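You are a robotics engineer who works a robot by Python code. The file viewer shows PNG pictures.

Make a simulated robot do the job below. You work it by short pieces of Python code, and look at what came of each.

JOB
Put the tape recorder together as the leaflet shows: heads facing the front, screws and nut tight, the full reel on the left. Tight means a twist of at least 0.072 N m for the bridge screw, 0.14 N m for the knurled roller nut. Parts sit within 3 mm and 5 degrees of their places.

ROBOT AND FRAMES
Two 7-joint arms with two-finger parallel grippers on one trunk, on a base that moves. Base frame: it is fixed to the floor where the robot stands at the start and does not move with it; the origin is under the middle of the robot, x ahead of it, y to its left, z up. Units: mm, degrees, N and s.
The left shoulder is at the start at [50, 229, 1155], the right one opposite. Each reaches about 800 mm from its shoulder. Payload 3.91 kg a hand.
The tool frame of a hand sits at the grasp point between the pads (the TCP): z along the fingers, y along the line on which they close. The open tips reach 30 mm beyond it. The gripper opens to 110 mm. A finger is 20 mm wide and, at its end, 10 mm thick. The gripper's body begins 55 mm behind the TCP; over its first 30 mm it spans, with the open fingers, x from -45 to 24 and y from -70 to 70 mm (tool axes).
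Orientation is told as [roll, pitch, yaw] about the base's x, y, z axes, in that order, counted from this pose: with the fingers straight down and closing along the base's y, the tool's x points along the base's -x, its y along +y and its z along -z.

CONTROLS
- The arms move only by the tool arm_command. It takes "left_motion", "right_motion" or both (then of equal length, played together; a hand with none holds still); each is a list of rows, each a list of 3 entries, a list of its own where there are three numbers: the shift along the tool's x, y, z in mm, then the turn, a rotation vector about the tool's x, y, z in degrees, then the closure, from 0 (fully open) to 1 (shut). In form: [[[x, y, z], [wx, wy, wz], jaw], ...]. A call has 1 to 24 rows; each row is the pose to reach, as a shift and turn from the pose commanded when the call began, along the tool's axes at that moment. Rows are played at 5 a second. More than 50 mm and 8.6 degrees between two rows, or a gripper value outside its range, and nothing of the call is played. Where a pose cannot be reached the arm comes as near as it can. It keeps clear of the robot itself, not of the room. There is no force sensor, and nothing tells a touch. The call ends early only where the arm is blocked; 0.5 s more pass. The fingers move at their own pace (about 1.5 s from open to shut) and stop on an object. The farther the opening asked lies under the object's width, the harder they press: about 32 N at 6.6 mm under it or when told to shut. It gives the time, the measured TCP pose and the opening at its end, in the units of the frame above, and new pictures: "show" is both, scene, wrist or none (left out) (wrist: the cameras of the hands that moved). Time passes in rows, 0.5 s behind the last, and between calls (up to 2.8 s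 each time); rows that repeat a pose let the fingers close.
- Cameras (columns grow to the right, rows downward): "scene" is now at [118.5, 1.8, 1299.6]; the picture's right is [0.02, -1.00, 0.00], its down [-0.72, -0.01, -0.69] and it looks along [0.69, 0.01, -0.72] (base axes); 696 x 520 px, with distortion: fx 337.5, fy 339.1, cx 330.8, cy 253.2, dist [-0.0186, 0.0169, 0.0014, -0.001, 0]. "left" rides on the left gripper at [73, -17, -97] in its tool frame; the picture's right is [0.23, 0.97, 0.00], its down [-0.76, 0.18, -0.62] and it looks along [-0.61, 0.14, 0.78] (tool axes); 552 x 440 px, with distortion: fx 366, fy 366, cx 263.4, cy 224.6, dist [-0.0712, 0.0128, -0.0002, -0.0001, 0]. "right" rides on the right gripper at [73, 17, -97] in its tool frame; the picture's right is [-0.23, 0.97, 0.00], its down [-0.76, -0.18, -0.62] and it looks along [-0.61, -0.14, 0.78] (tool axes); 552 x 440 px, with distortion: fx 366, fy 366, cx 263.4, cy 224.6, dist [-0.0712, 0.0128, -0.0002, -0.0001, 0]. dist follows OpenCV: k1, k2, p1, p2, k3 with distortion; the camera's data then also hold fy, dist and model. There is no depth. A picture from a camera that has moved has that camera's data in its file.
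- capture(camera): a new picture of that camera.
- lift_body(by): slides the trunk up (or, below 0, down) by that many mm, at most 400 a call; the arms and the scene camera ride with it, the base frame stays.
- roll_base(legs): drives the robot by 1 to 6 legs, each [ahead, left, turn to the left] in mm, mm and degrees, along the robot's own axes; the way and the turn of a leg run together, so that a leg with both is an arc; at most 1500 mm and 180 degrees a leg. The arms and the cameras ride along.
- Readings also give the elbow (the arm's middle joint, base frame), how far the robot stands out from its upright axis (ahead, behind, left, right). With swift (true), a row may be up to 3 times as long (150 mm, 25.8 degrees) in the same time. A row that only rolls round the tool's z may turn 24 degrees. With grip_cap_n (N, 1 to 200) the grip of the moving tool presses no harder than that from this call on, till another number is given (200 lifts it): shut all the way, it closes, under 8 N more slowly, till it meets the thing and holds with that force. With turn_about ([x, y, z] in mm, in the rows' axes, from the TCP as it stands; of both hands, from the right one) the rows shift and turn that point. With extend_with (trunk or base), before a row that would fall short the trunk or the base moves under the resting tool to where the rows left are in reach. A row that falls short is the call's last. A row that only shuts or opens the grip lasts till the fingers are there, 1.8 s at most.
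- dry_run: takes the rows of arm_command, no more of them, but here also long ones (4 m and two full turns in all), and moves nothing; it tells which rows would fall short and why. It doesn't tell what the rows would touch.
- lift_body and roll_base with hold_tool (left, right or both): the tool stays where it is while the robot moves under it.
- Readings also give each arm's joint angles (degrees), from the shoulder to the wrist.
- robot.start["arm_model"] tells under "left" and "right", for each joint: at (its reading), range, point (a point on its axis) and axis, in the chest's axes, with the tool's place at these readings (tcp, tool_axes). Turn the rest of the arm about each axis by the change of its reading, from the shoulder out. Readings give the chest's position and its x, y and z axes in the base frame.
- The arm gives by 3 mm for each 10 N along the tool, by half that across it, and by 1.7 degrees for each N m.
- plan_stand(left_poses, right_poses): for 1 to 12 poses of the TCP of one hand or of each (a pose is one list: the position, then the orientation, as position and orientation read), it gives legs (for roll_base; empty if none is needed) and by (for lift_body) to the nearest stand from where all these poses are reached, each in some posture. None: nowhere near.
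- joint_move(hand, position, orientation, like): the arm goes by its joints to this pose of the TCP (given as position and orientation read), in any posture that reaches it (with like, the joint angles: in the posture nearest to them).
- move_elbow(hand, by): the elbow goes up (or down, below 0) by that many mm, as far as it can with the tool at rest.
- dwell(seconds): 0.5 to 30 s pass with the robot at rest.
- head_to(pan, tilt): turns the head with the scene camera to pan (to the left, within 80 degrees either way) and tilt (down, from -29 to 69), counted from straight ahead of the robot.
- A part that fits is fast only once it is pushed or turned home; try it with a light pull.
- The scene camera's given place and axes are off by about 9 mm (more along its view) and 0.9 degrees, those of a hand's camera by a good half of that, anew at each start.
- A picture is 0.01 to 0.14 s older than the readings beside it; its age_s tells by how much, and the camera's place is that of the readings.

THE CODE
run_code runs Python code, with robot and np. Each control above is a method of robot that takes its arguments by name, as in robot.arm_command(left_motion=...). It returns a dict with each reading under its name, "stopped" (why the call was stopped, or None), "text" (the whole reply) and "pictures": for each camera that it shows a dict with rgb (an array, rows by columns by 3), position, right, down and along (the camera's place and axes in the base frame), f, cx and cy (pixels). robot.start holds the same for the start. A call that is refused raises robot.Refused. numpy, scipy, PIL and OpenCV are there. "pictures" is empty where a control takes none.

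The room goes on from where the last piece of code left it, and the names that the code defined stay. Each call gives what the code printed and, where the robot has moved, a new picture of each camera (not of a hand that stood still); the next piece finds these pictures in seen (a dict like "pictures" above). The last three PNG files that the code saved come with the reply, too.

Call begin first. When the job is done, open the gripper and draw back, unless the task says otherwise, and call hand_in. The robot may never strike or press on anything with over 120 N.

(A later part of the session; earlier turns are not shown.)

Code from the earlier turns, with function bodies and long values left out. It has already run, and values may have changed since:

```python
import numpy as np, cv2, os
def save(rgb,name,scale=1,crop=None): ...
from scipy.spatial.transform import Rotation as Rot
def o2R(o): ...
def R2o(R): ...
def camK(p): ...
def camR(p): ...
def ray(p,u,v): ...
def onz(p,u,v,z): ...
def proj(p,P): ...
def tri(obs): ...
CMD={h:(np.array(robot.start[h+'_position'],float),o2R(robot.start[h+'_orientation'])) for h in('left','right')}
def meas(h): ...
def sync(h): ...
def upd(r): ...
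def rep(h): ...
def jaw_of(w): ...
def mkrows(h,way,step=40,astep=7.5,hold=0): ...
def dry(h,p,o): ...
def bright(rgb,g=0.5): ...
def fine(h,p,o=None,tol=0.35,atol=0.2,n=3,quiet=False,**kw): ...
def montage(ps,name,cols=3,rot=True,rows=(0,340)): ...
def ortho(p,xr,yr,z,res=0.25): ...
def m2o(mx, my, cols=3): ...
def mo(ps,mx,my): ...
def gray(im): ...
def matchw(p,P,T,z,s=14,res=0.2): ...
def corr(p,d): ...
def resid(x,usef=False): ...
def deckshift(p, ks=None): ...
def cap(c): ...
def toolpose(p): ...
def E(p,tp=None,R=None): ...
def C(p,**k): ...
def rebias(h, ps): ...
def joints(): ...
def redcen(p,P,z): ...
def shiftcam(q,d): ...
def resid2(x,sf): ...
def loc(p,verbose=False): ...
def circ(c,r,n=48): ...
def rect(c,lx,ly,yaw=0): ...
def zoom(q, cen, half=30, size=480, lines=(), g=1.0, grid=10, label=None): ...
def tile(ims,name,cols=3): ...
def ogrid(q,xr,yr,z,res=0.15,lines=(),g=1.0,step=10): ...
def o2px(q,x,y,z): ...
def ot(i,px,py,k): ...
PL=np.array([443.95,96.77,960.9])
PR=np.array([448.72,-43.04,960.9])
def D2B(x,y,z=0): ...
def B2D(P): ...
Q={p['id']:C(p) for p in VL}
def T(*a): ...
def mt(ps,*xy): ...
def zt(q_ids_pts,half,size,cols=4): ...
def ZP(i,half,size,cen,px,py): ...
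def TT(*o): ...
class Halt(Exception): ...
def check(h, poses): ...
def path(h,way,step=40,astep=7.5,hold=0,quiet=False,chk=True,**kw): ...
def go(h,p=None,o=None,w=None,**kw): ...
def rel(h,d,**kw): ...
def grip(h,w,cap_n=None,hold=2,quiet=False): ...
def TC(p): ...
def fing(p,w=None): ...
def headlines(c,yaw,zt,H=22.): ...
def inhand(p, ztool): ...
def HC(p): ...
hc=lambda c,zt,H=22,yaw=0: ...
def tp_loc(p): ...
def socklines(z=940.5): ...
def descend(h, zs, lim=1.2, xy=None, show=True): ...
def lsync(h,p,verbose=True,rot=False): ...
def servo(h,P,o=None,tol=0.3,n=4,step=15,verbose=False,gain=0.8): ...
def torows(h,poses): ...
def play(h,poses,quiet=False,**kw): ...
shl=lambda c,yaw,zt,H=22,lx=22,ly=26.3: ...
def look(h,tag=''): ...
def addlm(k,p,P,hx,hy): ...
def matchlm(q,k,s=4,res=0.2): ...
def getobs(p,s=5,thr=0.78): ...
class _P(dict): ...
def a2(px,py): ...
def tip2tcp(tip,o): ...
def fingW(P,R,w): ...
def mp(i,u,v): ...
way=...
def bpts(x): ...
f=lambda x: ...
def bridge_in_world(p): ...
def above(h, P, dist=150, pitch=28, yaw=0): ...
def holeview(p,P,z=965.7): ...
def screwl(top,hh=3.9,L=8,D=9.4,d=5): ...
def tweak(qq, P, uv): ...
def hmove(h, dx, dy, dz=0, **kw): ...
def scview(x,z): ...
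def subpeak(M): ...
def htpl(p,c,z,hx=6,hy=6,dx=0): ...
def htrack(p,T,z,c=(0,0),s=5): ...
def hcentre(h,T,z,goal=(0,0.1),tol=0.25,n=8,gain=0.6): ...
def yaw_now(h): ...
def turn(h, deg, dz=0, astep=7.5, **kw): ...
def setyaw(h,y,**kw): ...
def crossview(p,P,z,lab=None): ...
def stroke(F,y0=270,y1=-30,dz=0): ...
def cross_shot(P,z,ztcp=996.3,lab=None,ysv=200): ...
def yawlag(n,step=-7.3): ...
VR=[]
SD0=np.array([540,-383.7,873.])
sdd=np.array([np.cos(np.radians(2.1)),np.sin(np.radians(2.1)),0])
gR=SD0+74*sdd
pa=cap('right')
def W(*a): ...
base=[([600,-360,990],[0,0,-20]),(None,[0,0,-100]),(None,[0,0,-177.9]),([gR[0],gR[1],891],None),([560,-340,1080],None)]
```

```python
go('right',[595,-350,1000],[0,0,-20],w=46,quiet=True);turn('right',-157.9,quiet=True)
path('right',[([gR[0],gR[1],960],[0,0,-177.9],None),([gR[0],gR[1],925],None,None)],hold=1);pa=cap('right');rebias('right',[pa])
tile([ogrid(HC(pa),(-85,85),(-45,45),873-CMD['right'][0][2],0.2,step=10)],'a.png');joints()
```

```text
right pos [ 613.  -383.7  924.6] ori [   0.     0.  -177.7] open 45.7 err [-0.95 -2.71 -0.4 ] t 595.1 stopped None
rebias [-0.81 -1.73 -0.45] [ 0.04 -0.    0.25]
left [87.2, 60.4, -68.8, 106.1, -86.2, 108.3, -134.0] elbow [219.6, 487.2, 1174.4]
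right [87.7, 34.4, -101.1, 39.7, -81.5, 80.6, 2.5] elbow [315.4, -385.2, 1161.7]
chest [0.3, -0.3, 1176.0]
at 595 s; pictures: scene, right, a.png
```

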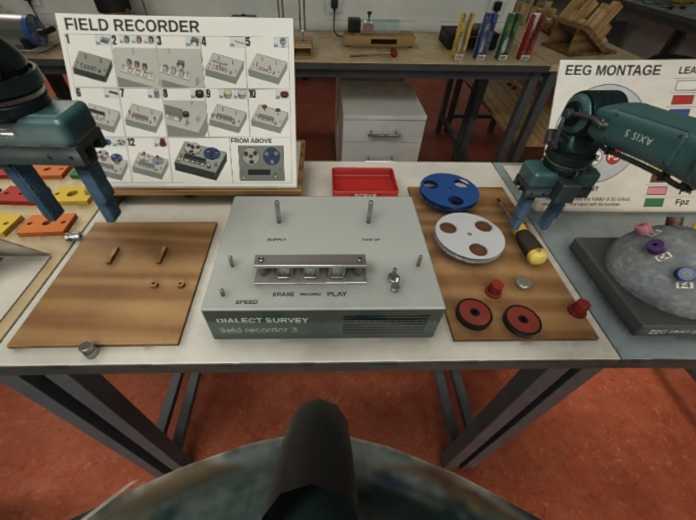

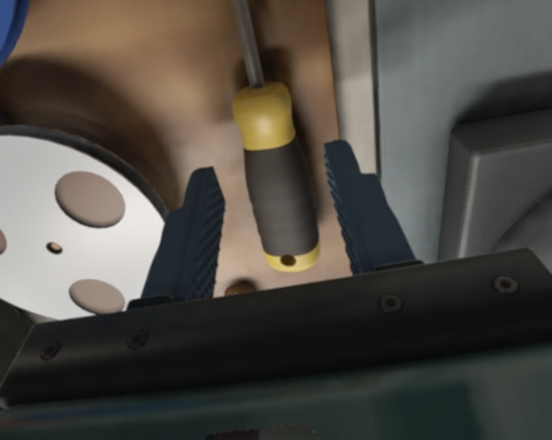

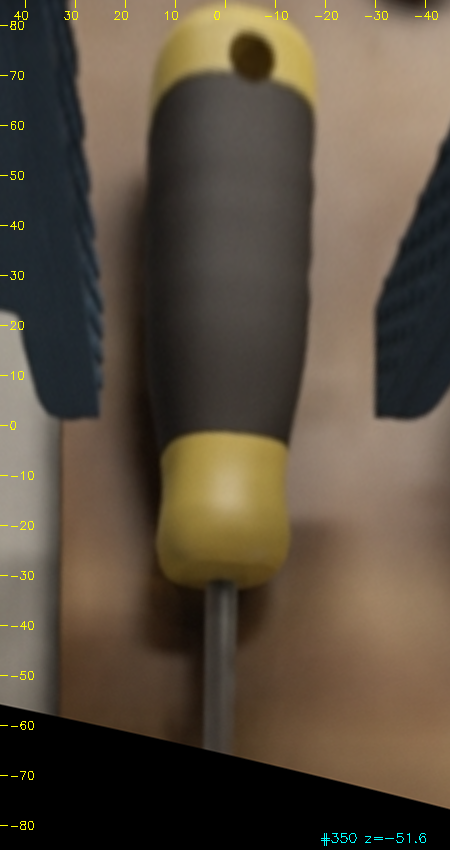

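```python
hmove('right',-11,0.7,0,quiet=True)
go('right',[*CMD['right'][0][:2],891],hold=1,step=15);pb=cap('right')
grip('right',0,200)
RPICK=(CMD['right'][0].copy(),CMD['right'][1].copy())
rel('right',[0,0,40],step=12,hold=1);pc=cap('right')
tile([ogrid(HC(x),(-130,100),(-30,30),-18,0.25,step=10) for x in(pb,pc)],'a.png');joints()
```

```text
right pos [ 624.9 -381.8  891.5] ori [  -0.1    0.  -177.8] open 45.7 err [0.74 1.17 0.5 ] t 596.7 stopped None
right pos [ 624.9 -381.7  891.4] ori [   0.     0.  -177.8] open 26.6 err [0.74 1.27 0.4 ] t 597.9 stopped None
right pos [ 624.7 -382.4  929.6] ori [   0.    -0.1 -177.7] open 26.6 err [ 0.54  0.57 -1.4 ] t 599.1 stopped None
left [87.2, 60.4, -68.8, 106.1, -86.2, 108.3, -134.0] elbow [219.6, 487.2, 1174.4]
right [87.4, 30.3, -100.2, 31.7, -81.3, 82.1, -1.4] elbow [325.7, -369.4, 1159.6]
chest [0.6, -0.3, 1175.9]
at 599 s; pictures: scene, right, a.png
```

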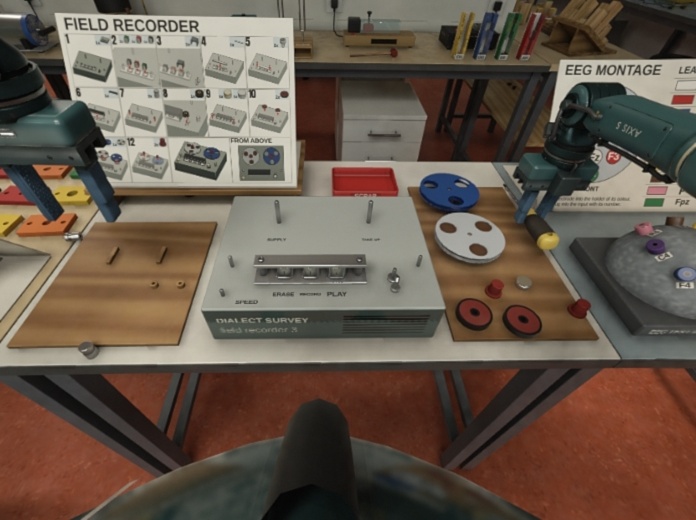

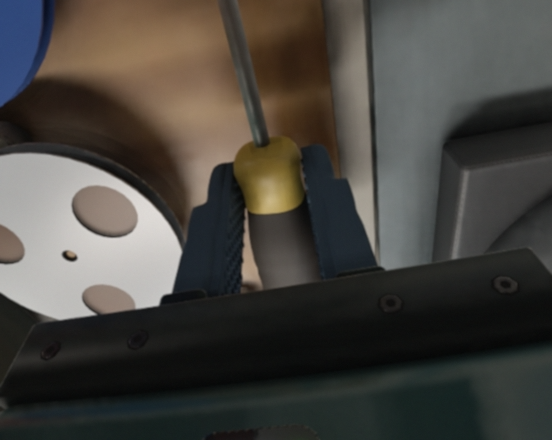

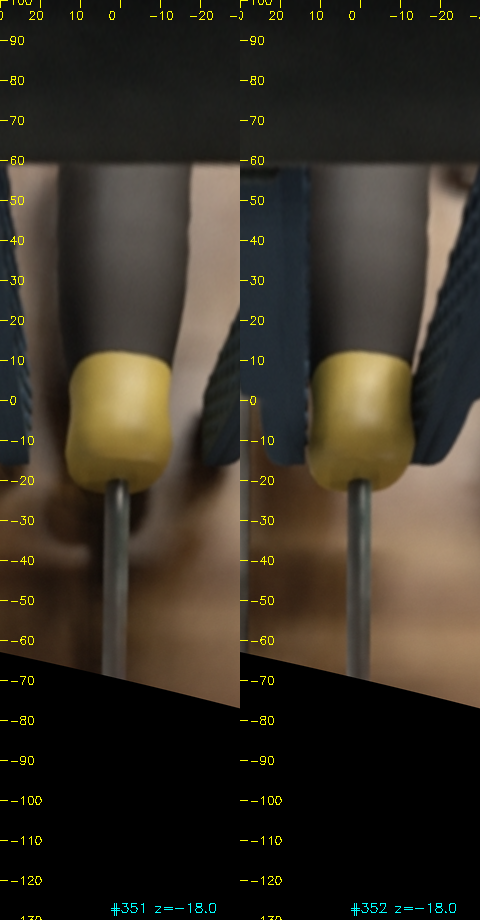

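```python
go('right',[560,-340,1080],quiet=True)
go('right',[470,-200,1120],quiet=True);turn('right',-92.1,quiet=True)
path('right',[([440,-70,1120],[0,-45,90],None),([430,-18,1120],[0,-90,90],None)],hold=2)
pr=cap('right');print(toolpose(pr)[0]);joints()
print(check('left',mkrows('left',W(([420,250,1130],[0,0,130]),(None,[0,0,260]),([430,110,1110],[0,-35,270]),([430,150,1200],[0,-20,270]),([430,0,1260],[0,0,270]),([430,0,1180],[0,0,270])))))
```

```text
right pos [ 430.9  -17.1 1119.1] ori [-81.3 -89.6 170.8] open 26.2 err [ 0.9  0.9 -0.9] t 607.8 stopped None
[ 431.48  -17.11 1119.34]
left [86.8, 60.5, -69.0, 106.2, -86.4, 107.9, -134.1] elbow [220.9, 488.5, 1175.3]
right [63.0, 47.9, -67.2, 109.5, -28.1, 33.5, 103.8] elbow [249.3, -447.2, 1083.6]
chest [0.5, 0.2, 1177.8]
(True, 'every row is in reach')
at 608 s; pictures: scene, right
```

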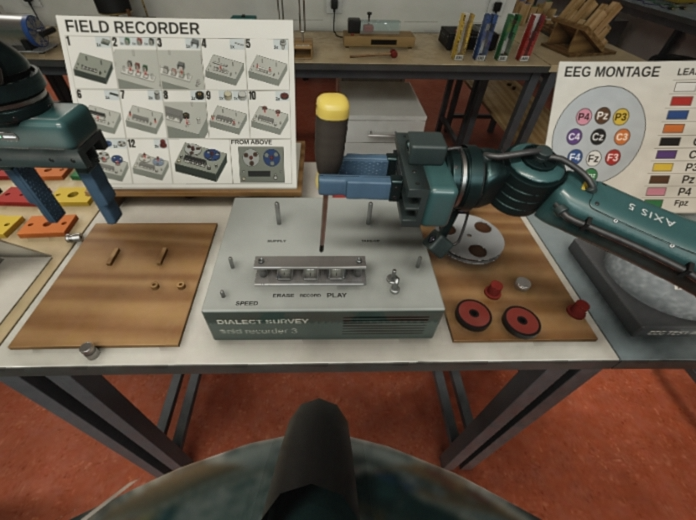

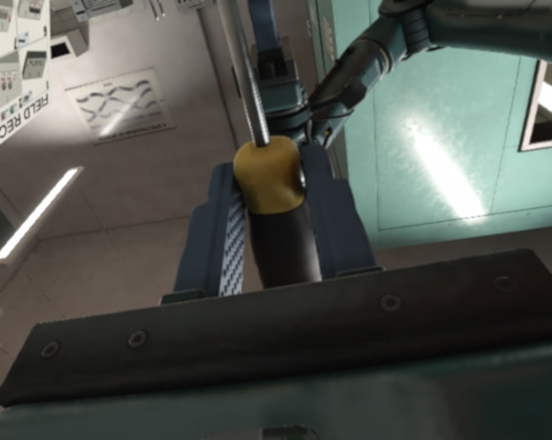

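```python
go('left',[440,250,1150],w=110,quiet=True);setyaw('left',270,quiet=True)
go('left',[430,95,1120],[0,-25,270],hold=2,quiet=True);pa=cap('left')
path('left',[([500,110,1130],[0,-15,230],None),([520,30,1130],[0,-15,195],None)],hold=2,quiet=True);pb=cap('left')
rebias('left',[pa,pb])
ax=lambda x,y:[np.array([[x,y,1009],[x,y,1205]])]
tile([zoom(loc(x,1),[430,0,1085],135,810,grid=20,lines=ax(430,0),g=0.8) for x in(pa,pb)],'a.png')
```

```text
rebias [-0.56 -1.06  0.44] [0.03 0.24 0.24]
loc 354 ['RECORD', 'PLAY', 'PLAY_l', 'PLAY_r', 'RECORD_l', 'RECORD_r', 'TAKEUP_l'] [ 0.92  0.06 -0.38] chi2 6.1
loc 355 ['TAKEUP', 'SPEED', 'TAKEUP_l', 'TAKEUP_r', 'SPEED_l', 'SPEED_r'] [-0.06  0.53  0.07] chi2 2.2
at 616 s; pictures: scene, right, left, a.png
```

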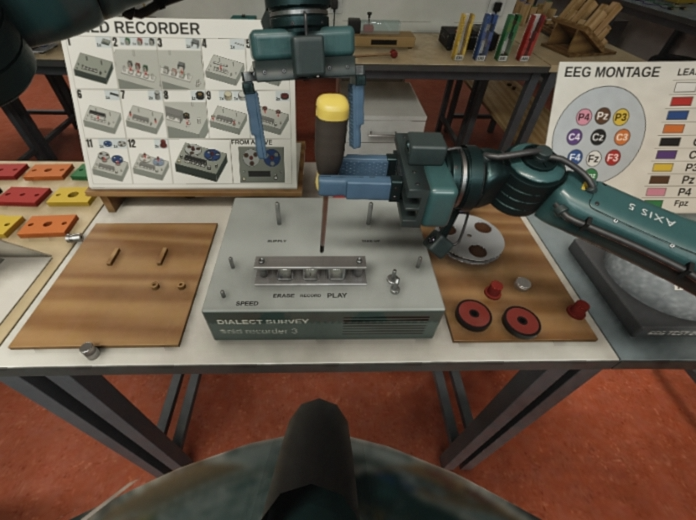

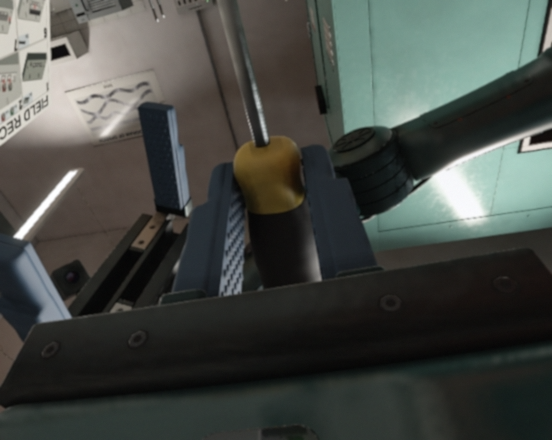

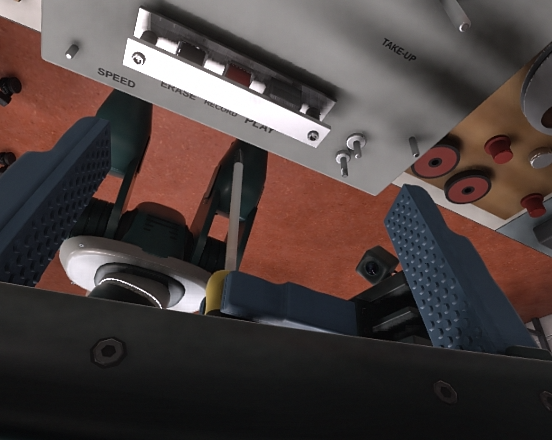

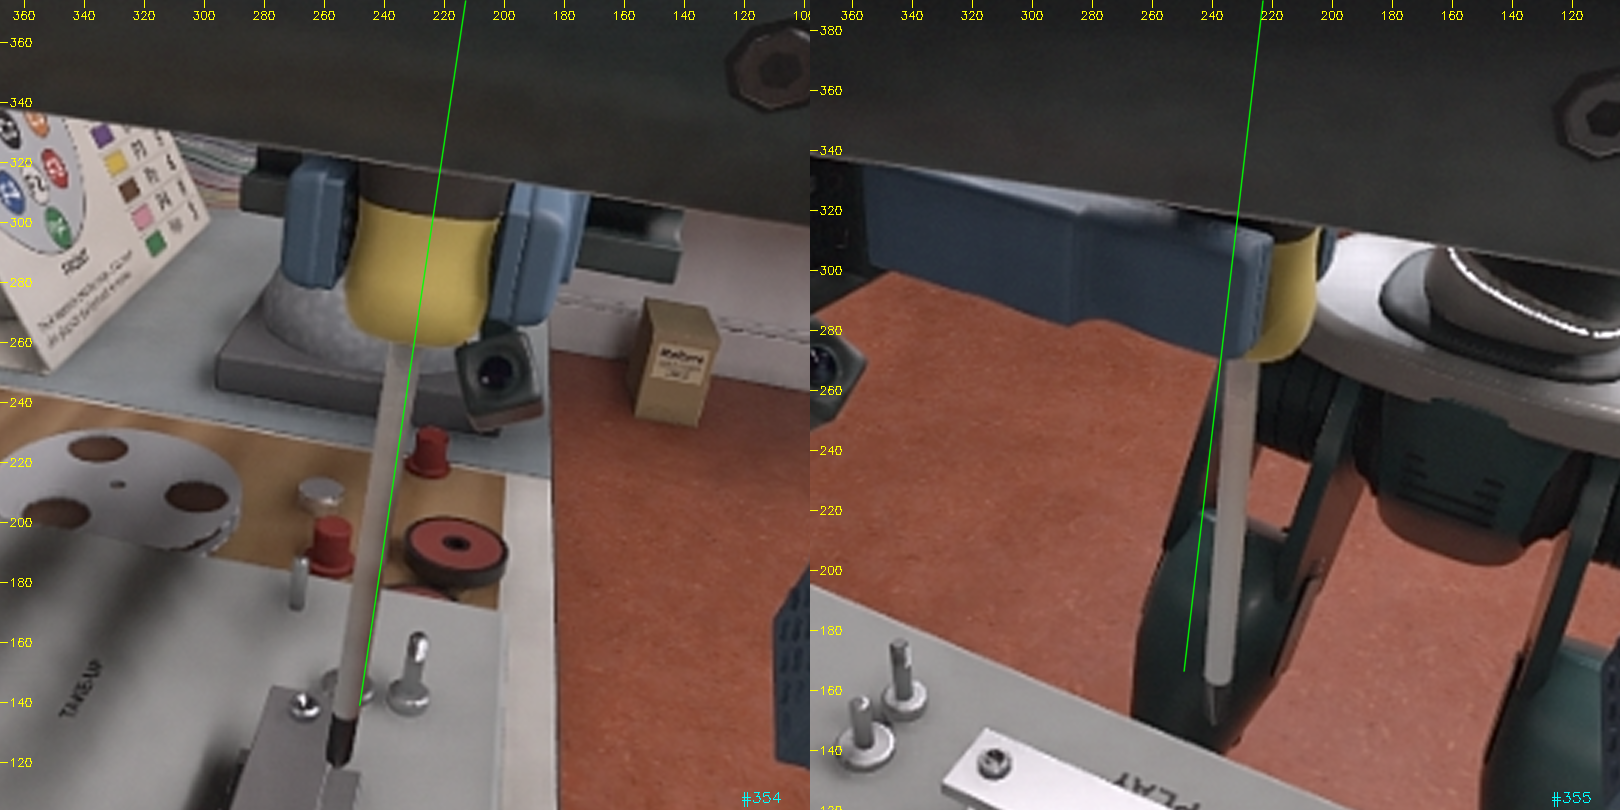

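```python
Q[354]=loc(pa);Q[355]=loc(pb)
f=lambda i,x,y:ZP(i,135,810,[430,0,1085],x,y)
tip=TT(f(354,337,769),f(355,1215,727));blk=TT(f(354,343,722),f(355,1218,682))
def line3(obs):
    # each obs: two (q,u,v) points on the line in one view -> intersection of planes
    ns=[];ds=[]
    for a,b in obs:
        o,d1=ray(*a);_,d2=ray(*b);n=np.cross(d1,d2);n/=np.linalg.norm(n);ns.append(n);ds.append(n@o)
    ns=np.array(ns);ds=np.array(ds)
    return lambda z:np.r_[np.linalg.lstsq(ns[:,:2],ds-ns[:,2]*z,rcond=None)[0],z]
Lf=line3([(f(354,346,705),f(354,400,352)),(f(355,1218.5,668),f(355,1240,368))])
for z in(1000,1100,1120,1175,1200): print(Lf(z))
ax_d=Lf(1000)-Lf(1200);ax_d/=np.linalg.norm(ax_d);print(ax_d)
```

```text
[432.18  10.54 997.89] [0.49, 0.49]
[ 432.02    9.88 1012.03] [0.29, 0.29]
[ 432.11   10.36 1000.  ]
[ 432.11    4.66 1100.  ]
[ 432.11    3.52 1120.  ]
[ 432.11    0.39 1175.  ]
[ 432.11   -1.03 1200.  ]
[ 0.    0.06 -1.  ]
at 616 s; pictures: none, as the robot has not moved
```

```python
def rot_about(h,c,rv,**kw):
    P,R=CMD[h];Rr=Rot.from_rotvec(rv,degrees=True).as_matrix();c=np.array(c,float);return go(h,c+Rr@(P-c),Rr@R,**kw)
path('left',[([520,80,1200],[0,0,230],50),([480,70,1255],[0,0,270],None)],quiet=True)
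rot_about('right',[431,1,1120],[-3.26,0,0],hold=2,quiet=True)
RHAND=(CMD['right'][0].copy(),CMD['right'][1].copy())
go('left',[432.1,3.5,1255],[0,0,270],hold=2);pa=cap('left');rebias('left',[pa])
go('left',[432.1,3.5,1225],[0,0,270],hold=2,step=15);pb=cap('left')
def sdl(c,ztop): return [circ([c[0],c[1],ztop-12],16.5),np.array([[c[0],c[1],ztop],[c[0],c[1],ztop-206]]),circ([c[0],c[1],ztop-192],3)]
tile([zoom(loc(x,1),[432,3.5,1130],100,700,grid=20,lines=sdl((432.1,3.5),1204),g=0.8) for x in(pa,pb)],'a.png')
```

```text
left pos [ 431.1    4.2 1251.6] ori [  0.4   0.3 -90.2] open 49.5 err [-1.   0.7 -3.4] t 621.0 stopped None
rebias [-1.16  1.07 -3.48] [ 0.23 -0.39 -0.15]
left pos [ 431.3    4.2 1225.6] ori [  0.   -0.3 -90. ] open 49.5 err [-0.8  0.7  0.6] t 621.9 stopped None
loc 356 ['PLAY', 'PLAY_l', 'PLAY_r', 'RECORD_r', 'TAKEUP_l'] [-0.1   0.03  0.36] chi2 1.8
loc 357 ['PLAY', 'PLAY_l', 'PLAY_r', 'RECORD_r', 'TAKEUP_l', 'TAKEUP_r'] [-0.44 -0.2   0.21] chi2 5.3
at 622 s; pictures: scene, right, left, a.png
```

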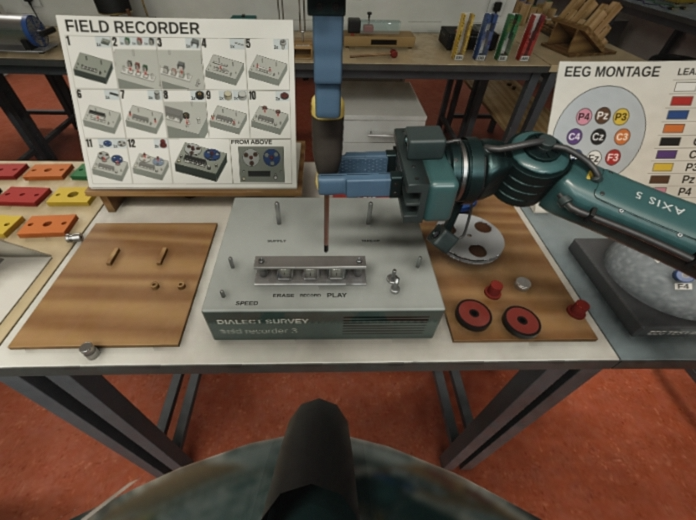

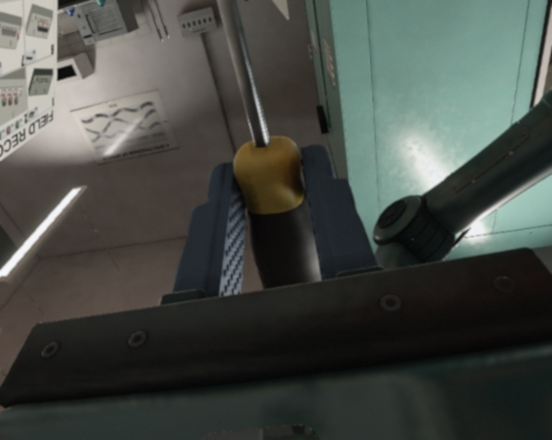

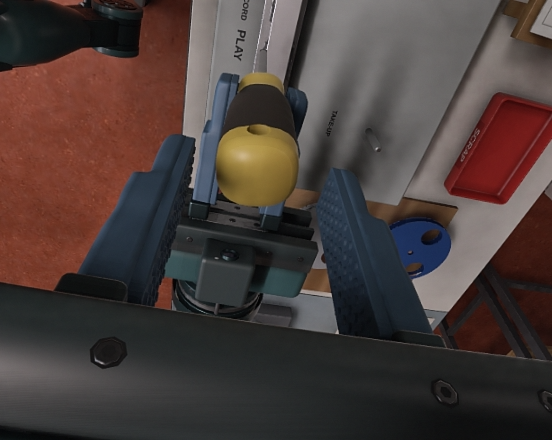

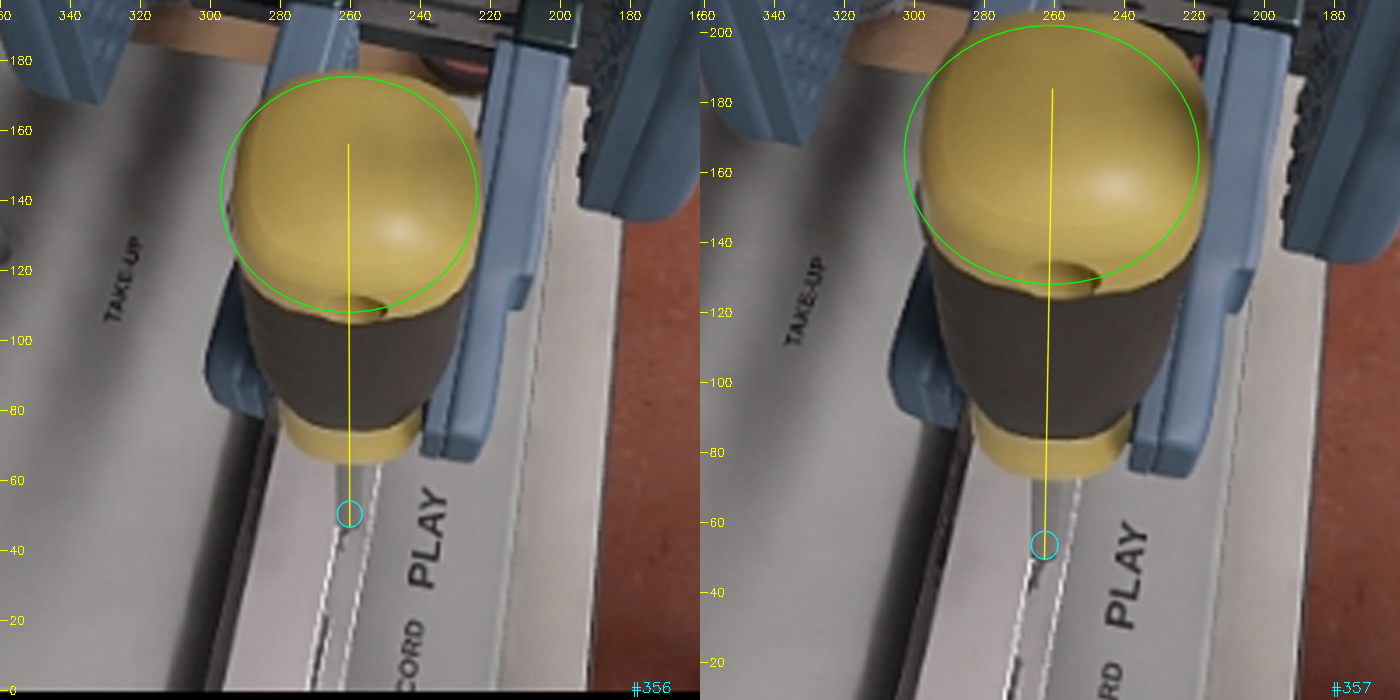

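```python
lsync('left',pb)
go('left',[430.8,3.3,1179],[0,0,270],hold=2,step=12);pa=cap('left')
grip('left',0,200,hold=3);pb=cap('left')
LHAND=(CMD['left'][0].copy(),CMD['left'][1].copy())
grip('right',50,hold=2)
hmove('right',0,0,70,step=20,hold=1);pc=cap('left')
tile([zoom(TC(x),(260,130),130,520,grid=50,g=0.8,lines=[np.array([[0,0,-25],[0,0,181]]),circ([0,0,167],3)]) for x in(pa,pb,pc)],'a.png')
```

```text
loc tool [ 431.57    2.95 1226.51] [ -0.09  -0.31 -90.11] words 6 err [-0.53 -0.55  1.51] [-0.31  0.09 -0.11]
left pos [ 432.     2.8 1179.4] ori [ -0.2  -0.3 -90.2] open 49.5 err [ 1.2 -0.5  0.4] t 623.2 stopped None
left pos [ 431.6    2.7 1179.3] ori [ -0.3  -0.5 -90.2] open 32.7 err [ 0.8 -0.6  0.3] t 624.6 stopped None
right pos [ 431.8  -15.8 1121.3] ori [ -1.7 -86.7  91.3] open 50.1 err [1.8  2.17 0.22] t 625.8 stopped None
right pos [ 429.2  -88.1 1124.6] ori [ -1.6 -86.6  91.3] open 50.1 err [-0.8  -0.24 -0.46] t 627.1 stopped None
at 627 s; pictures: scene, right, left, a.png
```

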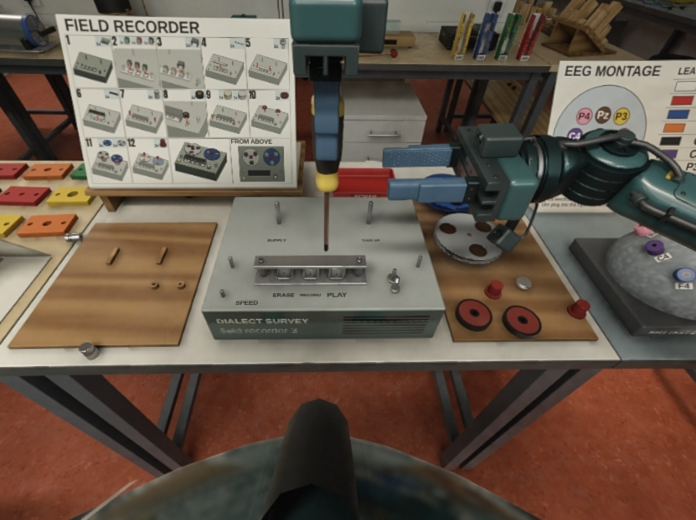

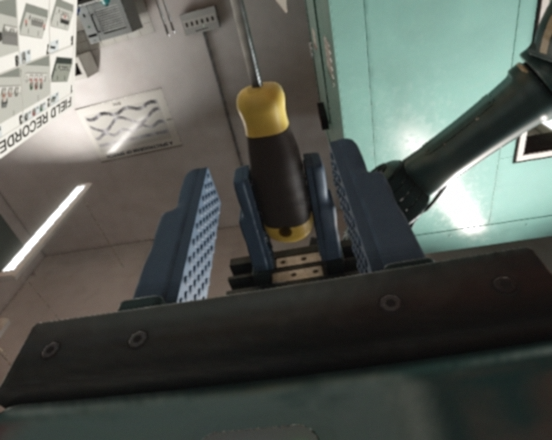

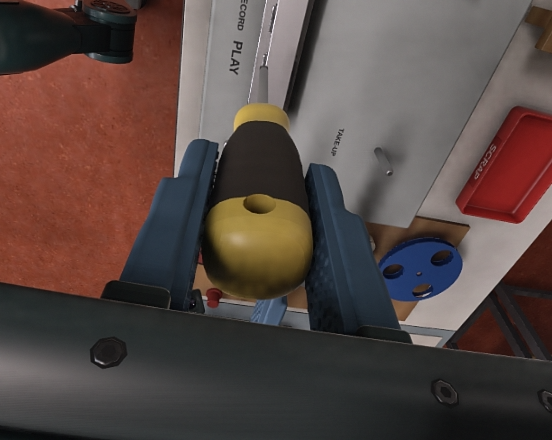

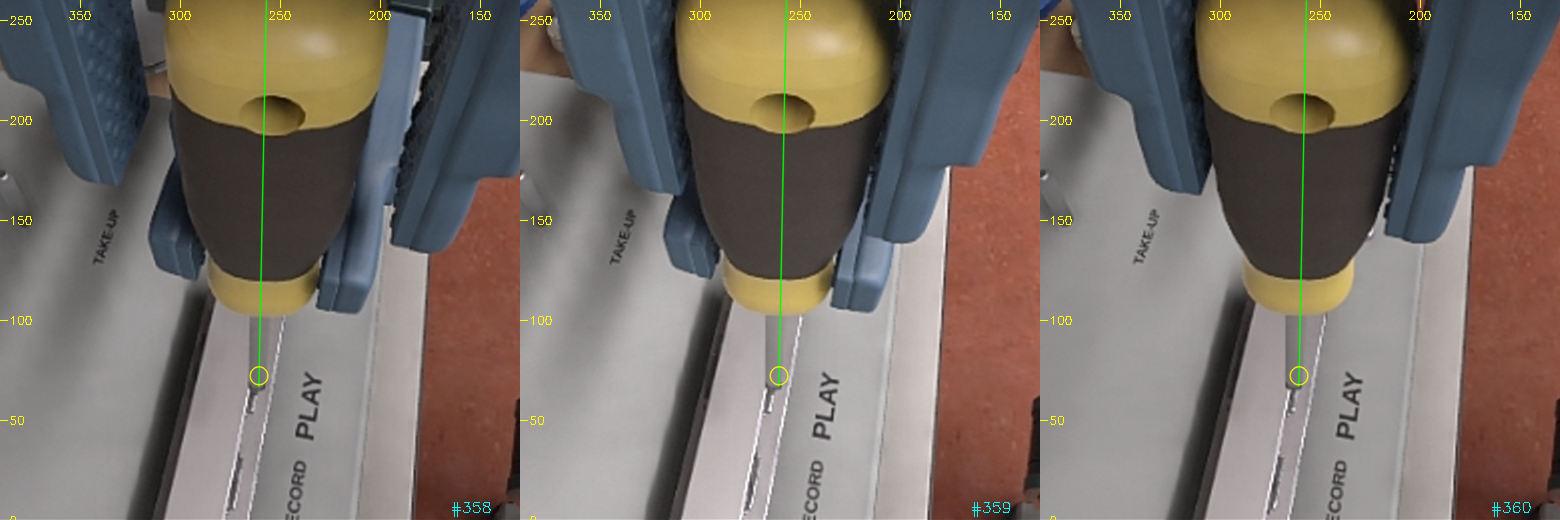

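```python
path('right',[([440,-150,1080],[0,-60,90],110),([440,-120,1008],[0,-35,90],None)],hold=2)
OB_=[]
for y in (270-15,180,90,0):
    if y==255: go('left',[PR[0],PR[1],1170],[0,0,255],quiet=True)
    setyaw('left',y,hold=1,quiet=True)
    if y==255: p,a=look('left');lsync('left',p,rot=True);go('left',[PR[0],PR[1],1160],[0,0,255],hold=1,quiet=True)
    p,a=look('left');r=cap('right');OB_.append((p,r))
tile([zoom(loc(r,1),[PR[0],PR[1],980],35,400,g=0.8,lines=[np.array([[PR[0],PR[1],969.5],[PR[0],PR[1],1000]])]) for p,r in OB_]+[zoom(TC(p),[0,0,175],20,400,g=0.8,lines=[circ([0,0,167],3),np.array([[0,0,181]])]) for p,r in OB_],'a.png',4)
```

```text
right pos [ 440.2 -120.3 1009. ] ori [ -0.1 -34.8  89.9] open 109.7 err [ 0.2 -0.3  1. ] t 629.2 stopped None
 cmd [ 448.72  -43.04 1170.  ] at [ 449.32  -42.14 1171.11] deck [  0.63 -69.07] err [0.6  0.9  1.11] ori [  -0.42   -0.3  -105.13] w 4 open 32.7
loc tool [ 449.32  -42.14 1171.11] [  -0.42   -0.3  -105.13] words 4 err [0.6  0.9  1.11] [-0.18  0.48 -0.13]
 cmd [ 448.72  -43.04 1160.  ] at [ 448.33  -42.66 1160.67] deck [ -0.38 -69.55] err [-0.39  0.38  0.67] ori [   0.08   -0.19 -105.04] w 4 open 32.7
 cmd [ 448.72  -43.04 1160.  ] at [ 449.87  -43.88 1160.16] deck [  1.12 -70.82] err [ 1.15 -0.84  0.16] ori [ -0.13   0.33 179.84] w 12 open 32.7
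 cmd [ 448.72  -43.04 1160.  ] at [ 450.33  -43.52 1159.5 ] deck [  1.6  -70.48] err [ 1.61 -0.48 -0.5 ] ori [-0.3  -0.1  90.06] w 4 open 32.7
 cmd [ 448.72  -43.04 1160.  ] at [ 450.11  -43.83 1159.9 ] deck [  1.37 -70.78] err [ 1.39 -0.79 -0.1 ] ori [-0.01 -0.23  0.11] w 15 open 32.7
loc 363 no words
loc 365 no words
loc 367 ['PLAY'] [0.19 0.05 0.08] chi2 0.2
loc 369 ['PLAY'] [0.17 0.06 0.1 ] chi2 0.2
at 635 s; pictures: scene, right, left, a.png
```

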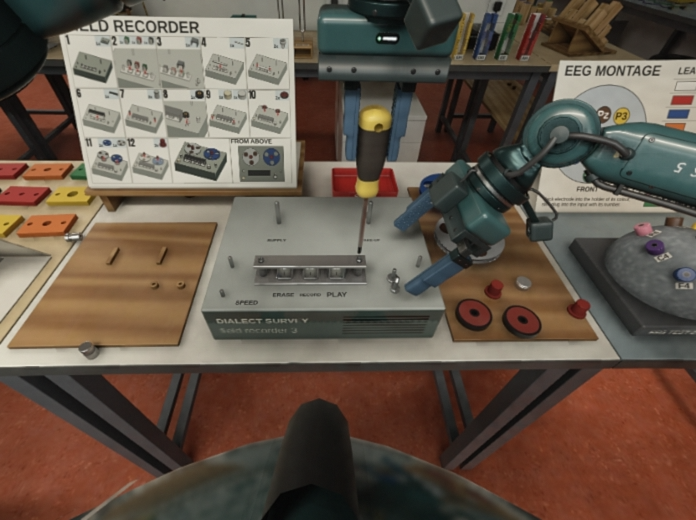

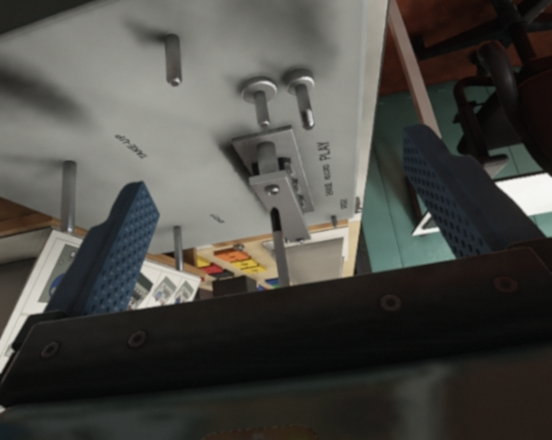

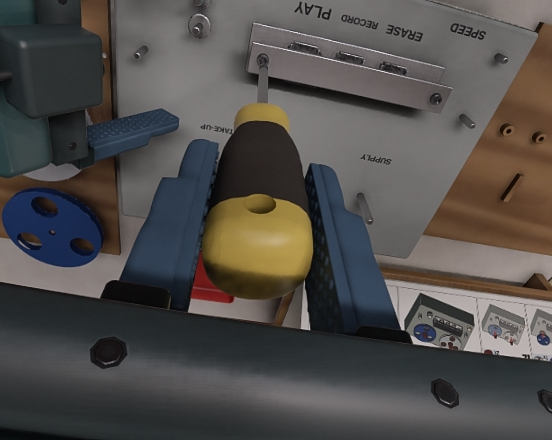

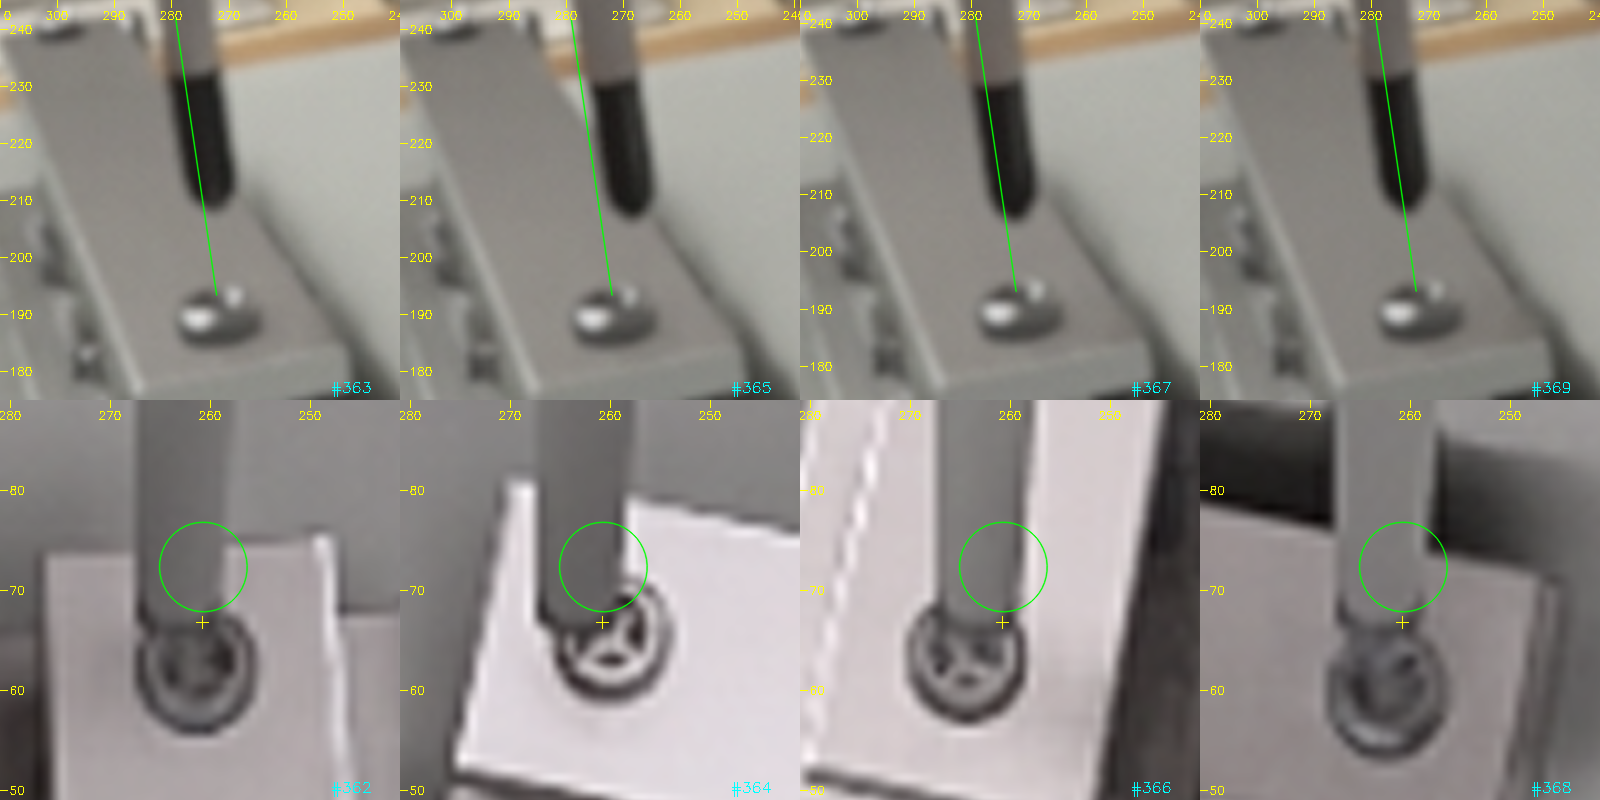

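```python
p=OB_[0][0];t=onz(TC(p),262.9,70.3,167.5);print(t)
TIP=np.array([t[0]*181.8/167.5,t[1]*181.8/167.5,181.8])
def tippos(p): a,R=tp_loc(p);return a+R@TIP
for p,r in OB_: print(tippos(p)-PR,proj(loc(OB_[3][1]),tippos(p)))
def tipgo(P,R=None,**kw):
    R=CMD['left'][1] if R is None else R;return go('left',np.array(P,float)-R@TIP,R,**kw)
def tipservo(P,n=4,tol=0.45):
    P=np.array(P,float)
    for i in range(n):
        tipgo(P,hold=1,quiet=True,step=10);p=cap('left');e=tippos(p)-P;print('  tip err',e,p['nw'])
        if np.linalg.norm(e[:2])<tol and abs(e[2])<0.8: break
        if i<n-1: CMD['left']=(CMD['left'][0]+e*(1 if i==0 else 0.6),CMD['left'][1])
    return p
def tipturn(deg,dz=0,**kw):
    P,R=CMD['left'];c=P+R@TIP;n=int(np.ceil(abs(deg)/7));way=[]
    for i in range(1,n+1):
        Rr=Rot.from_euler('z',deg*i/n,degrees=True).as_matrix();way.append((c+Rr@(P-c)+[0,0,dz*i/n],Rr@R,None))
    return path('left',way,**kw)
def tiplook(tag=''):
    p=cap('left');a,R=tp_loc(p);tp=a+R@TIP;c=CMD['left'][0]+CMD['left'][1]@TIP
    lag=Rot.from_matrix(R@CMD['left'][1].T).as_rotvec(degrees=True)
    print(tag,'yaw %.1f'%yaw_now('left'),'tip',tp,'tip-cmd',tp-c,'lag',lag,'w',p['nw'],'open',p['open']);return p,tp,lag
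setyaw('left',120,quiet=True)
p=tipservo([PR[0],PR[1],972]);r=cap('right')
ims=[zoom(loc(r),[PR[0],PR[1],975],25,400,g=0.8)]
for z in(970,968.5,967,965.5,964.5,963.5):
    tipgo([PR[0],PR[1],z],hold=1,quiet=True,chk=False);p,tp,lag=tiplook()
    if tp[2]-z>1.5: break
r=cap('right');ims.append(zoom(loc(r),[PR[0],PR[1],975],25,400,g=0.8));ims.append(zoom(TC(p),[0,0,175],20,400,g=0.8))
tile(ims,'a.png')
```

```text
[  1.56   1.17 167.5 ]
[ 1.37  1.04 17.97] [272.42 208.5 ]
[ 3.88 -1.72 17.47] [267.44 207.05]
[ 1.28 -1.85 16.8 ] [271.53 205.14]
[ 0.41  0.44 17.19] [273.65 206.69]
  tip err [ 2.18 -0.95 -0.26] 3
  tip err [ 0.25  0.24 -0.77] 3
 yaw 120.0 tip [448.83 -43.07 970.33] tip-cmd [ 0.11 -0.03  0.33] lag [-0.08 -0.19  0.03] w 3 open 32.7
 yaw 120.0 tip [448.95 -43.03 968.89] tip-cmd [0.23 0.01 0.39] lag [-0.14 -0.24  0.04] w 3 open 32.7
 yaw 120.0 tip [449.16 -43.28 967.5 ] tip-cmd [ 0.44 -0.24  0.5 ] lag [-0.19 -0.2   0.1 ] w 3 open 32.7
 yaw 120.0 tip [449.13 -43.37 967.37] tip-cmd [ 0.41 -0.33  1.87] lag [-0.2  -0.22  0.1 ] w 3 open 32.7
at 640 s; pictures: scene, left, a.png
```

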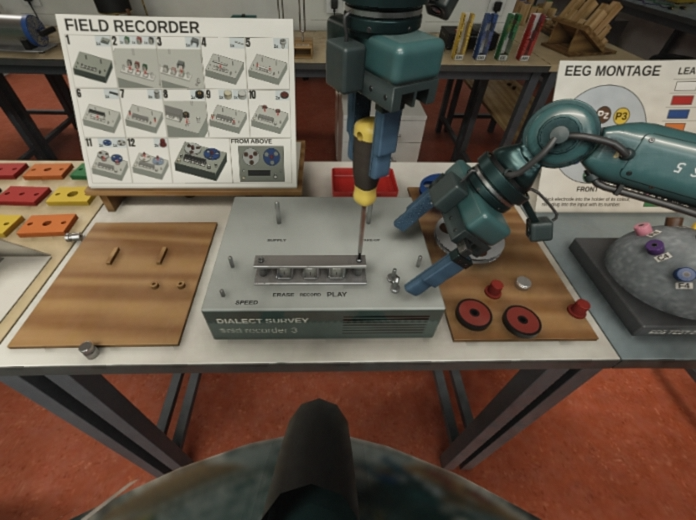

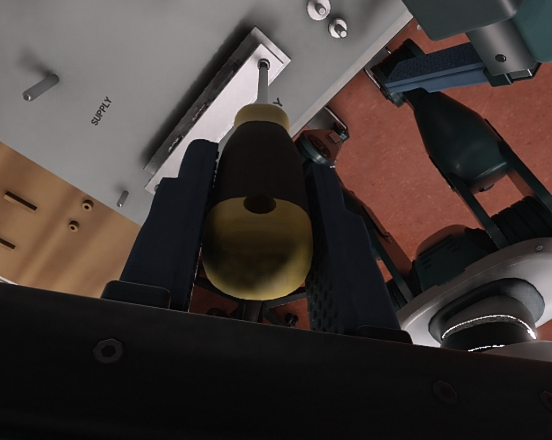

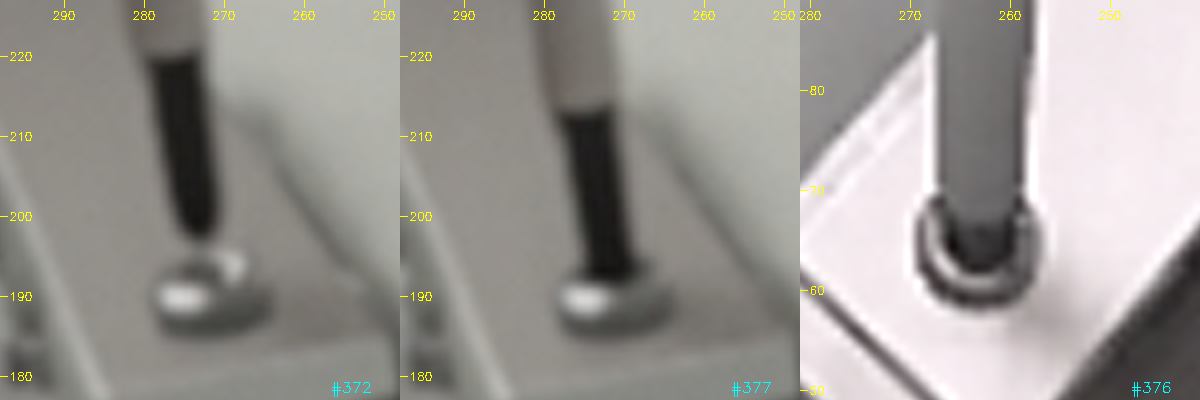

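```python
LOG=[]
for i in range(8):
    tipturn(-10,hold=1,quiet=True,chk=False);p,tp,lag=tiplook();LOG.append((yaw_now('left'),tp[2],lag[2]))
    if lag[2]>0.45: break
r=cap('right');tile([zoom(loc(r),[PR[0],PR[1],975],25,400,g=0.8),zoom(TC(p),[0,0,175],20,400,g=0.8)],'a.png')
```

```text
yaw 110.0 tip [449.02 -43.39 967.32] tip-cmd [ 0.3  -0.35  1.82] lag [-0.29 -0.1   0.4 ] w 4 open 32.7
 yaw 100.0 tip [448.97 -43.43 967.47] tip-cmd [ 0.25 -0.39  1.97] lag [-0.29 -0.11  0.09] w 4 open 32.7
 yaw 90.0 tip [448.76 -43.49 967.27] tip-cmd [ 0.04 -0.45  1.77] lag [-0.45 -0.11  0.09] w 4 open 32.7
 yaw 80.0 tip [448.8  -43.57 967.73] tip-cmd [ 0.08 -0.53  2.23] lag [-0.5   0.03  0.1 ] w 5 open 32.7
 yaw 70.0 tip [448.73 -43.6  967.7 ] tip-cmd [ 0.01 -0.56  2.2 ] lag [-0.18  0.17 -0.14] w 9 open 32.7
 yaw 60.0 tip [448.61 -43.57 967.41] tip-cmd [-0.11 -0.53  1.91] lag [-0.23 -0.16 -0.11] w 15 open 32.7
 yaw 50.0 tip [448.48 -43.44 966.68] tip-cmd [-0.24 -0.4   1.18] lag [-0.35 -0.15 -0.11] w 15 open 32.7
 yaw 40.0 tip [448.59 -43.52 966.55] tip-cmd [-0.13 -0.48  1.05] lag [-0.28 -0.07  0.26] w 15 open 32.7
at 648 s; pictures: scene, left, a.png
```

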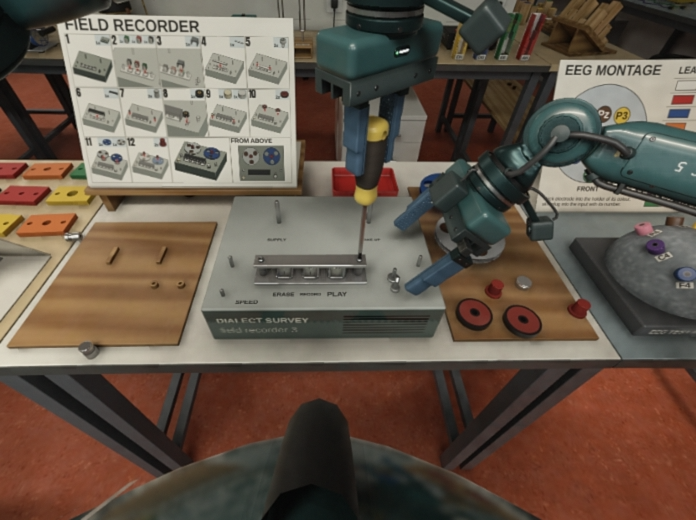

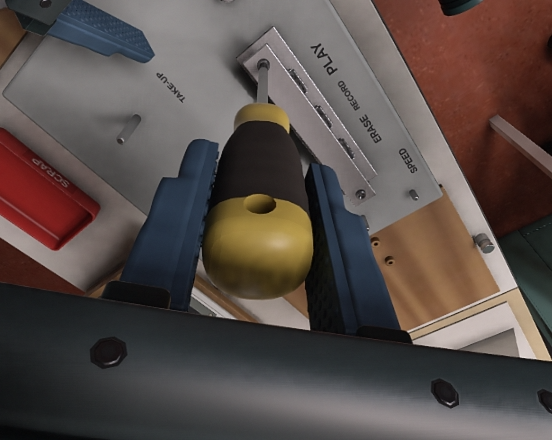

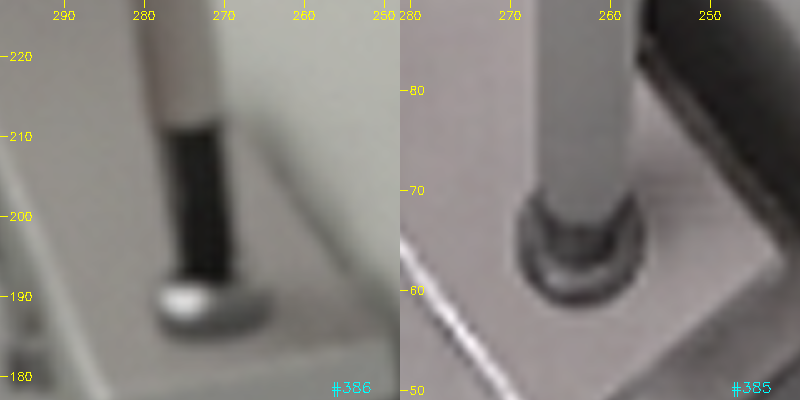

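```python
rel('left',[0,0,-2.5],hold=1,quiet=True,chk=False);tiplook()
L=[]
for i in range(8):
    tipturn(-5.1,hold=1,quiet=True,chk=False);p,tp,lag=tiplook();L.append(lag[2])
    if lag[2]>0.6 or tp[2]>967.4: break
print('mean lag',np.mean(L))
```

```text
yaw 40.0 tip [448.59 -43.5  966.55] tip-cmd [-0.13 -0.46  3.55] lag [-0.2  -0.15  0.24] w 15 open 32.7
 yaw 34.9 tip [448.5  -43.46 966.48] tip-cmd [-0.22 -0.42  3.48] lag [-0.27 -0.09  0.38] w 15 open 32.7
 yaw 29.8 tip [448.51 -43.41 966.46] tip-cmd [-0.21 -0.37  3.46] lag [-0.3  -0.23  0.41] w 15 open 32.7
 yaw 24.7 tip [448.58 -43.38 966.49] tip-cmd [-0.14 -0.34  3.49] lag [-0.22 -0.06  0.45] w 15 open 32.7
 yaw 19.6 tip [448.5  -43.33 966.5 ] tip-cmd [-0.22 -0.29  3.5 ] lag [-0.22 -0.26  0.46] w 15 open 32.7
 yaw 14.5 tip [448.5  -43.3  966.41] tip-cmd [-0.22 -0.26  3.41] lag [-0.32 -0.31  0.48] w 16 open 32.7
 yaw 9.4 tip [448.57 -43.28 966.27] tip-cmd [-0.15 -0.24  3.27] lag [-0.44 -0.26  0.55] w 18 open 32.9
 yaw 4.3 tip [448.51 -43.21 966.32] tip-cmd [-0.21 -0.17  3.32] lag [-0.36 -0.24  0.46] w 18 open 32.9
 yaw -0.8 tip [448.51 -43.18 966.27] tip-cmd [-0.21 -0.14  3.27] lag [-0.4  -0.55  0.51] w 16 open 32.9
mean lag 0.46196982852383933
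at 653 s; pictures: scene, left
```

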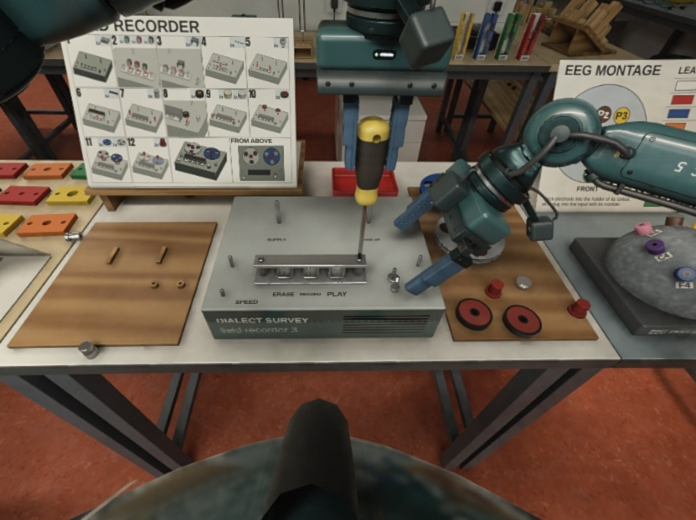

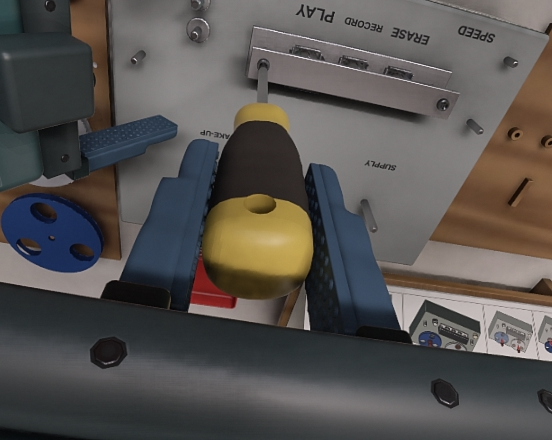

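```python
tipturn(2,hold=1,quiet=True,chk=False);tiplook('unloaded')
rel('left',[0,0,20],step=6,hold=1,quiet=True)
setyaw('left',180,quiet=True);rel('left',[-8,0,0],hold=1,quiet=True);pa,tp,lag=tiplook()
ims=[crossview(pa,PR,969.4,'right')]
tipgo([PL[0]-8,PL[1],985],hold=1,quiet=True);pb,tp,lag=tiplook()
ims.append(crossview(pb,PL,969.4,'left'))
setyaw('left',110,quiet=True)
p=tipservo([PL[0],PL[1],972])
for z in(970,968.5,967,965.5):
    tipgo([PL[0],PL[1],z],hold=1,quiet=True,chk=False);p,tp,lag=tiplook()
    if tp[2]-z>1.5: break
ims.append(zoom(TC(p),[0,0,175],20,350,g=0.8));r=cap('right');ims.append(zoom(loc(r),[PL[0],PL[1],975],20,350,g=0.8))
tile(ims,'a.png',4)
```

```text
unloaded yaw 1.2 tip [448.54 -43.11 966.41] tip-cmd [-0.18 -0.07  3.41] lag [-0.54 -0.44 -0.11] w 16 open 32.9
 yaw -180.0 tip [443.15 -42.84 983.77] tip-cmd [-0.99  2.7   0.77] lag [ 0.18 -0.08 -0.05] w 12 open 32.9
 yaw -180.0 tip [437.16  95.87 987.06] tip-cmd [ 1.21 -0.9   2.06] lag [ 0.06 -0.19 -0.13] w 12 open 32.9
  tip err [ 0.02  0.87 -0.11] 6
  tip err [ 0.07 -0.23  0.74] 6
 yaw 110.0 tip [444.11  97.47 971.16] tip-cmd [0.16 0.7  1.16] lag [-0.14 -0.15  0.2 ] w 6 open 32.9
 yaw 110.0 tip [444.09  97.03 968.94] tip-cmd [0.14 0.26 0.44] lag [-0.07 -0.13  0.21] w 6 open 32.9
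 yaw 110.0 tip [444.12  96.81 968.07] tip-cmd [0.17 0.04 1.07] lag [-0.17 -0.11  0.18] w 6 open 32.9
 yaw 110.0 tip [443.93  96.61 967.65] tip-cmd [-0.02 -0.16  2.15] lag [-0.21 -0.07  0.18] w 6 open 32.9
at 664 s; pictures: scene, left, a.png
```

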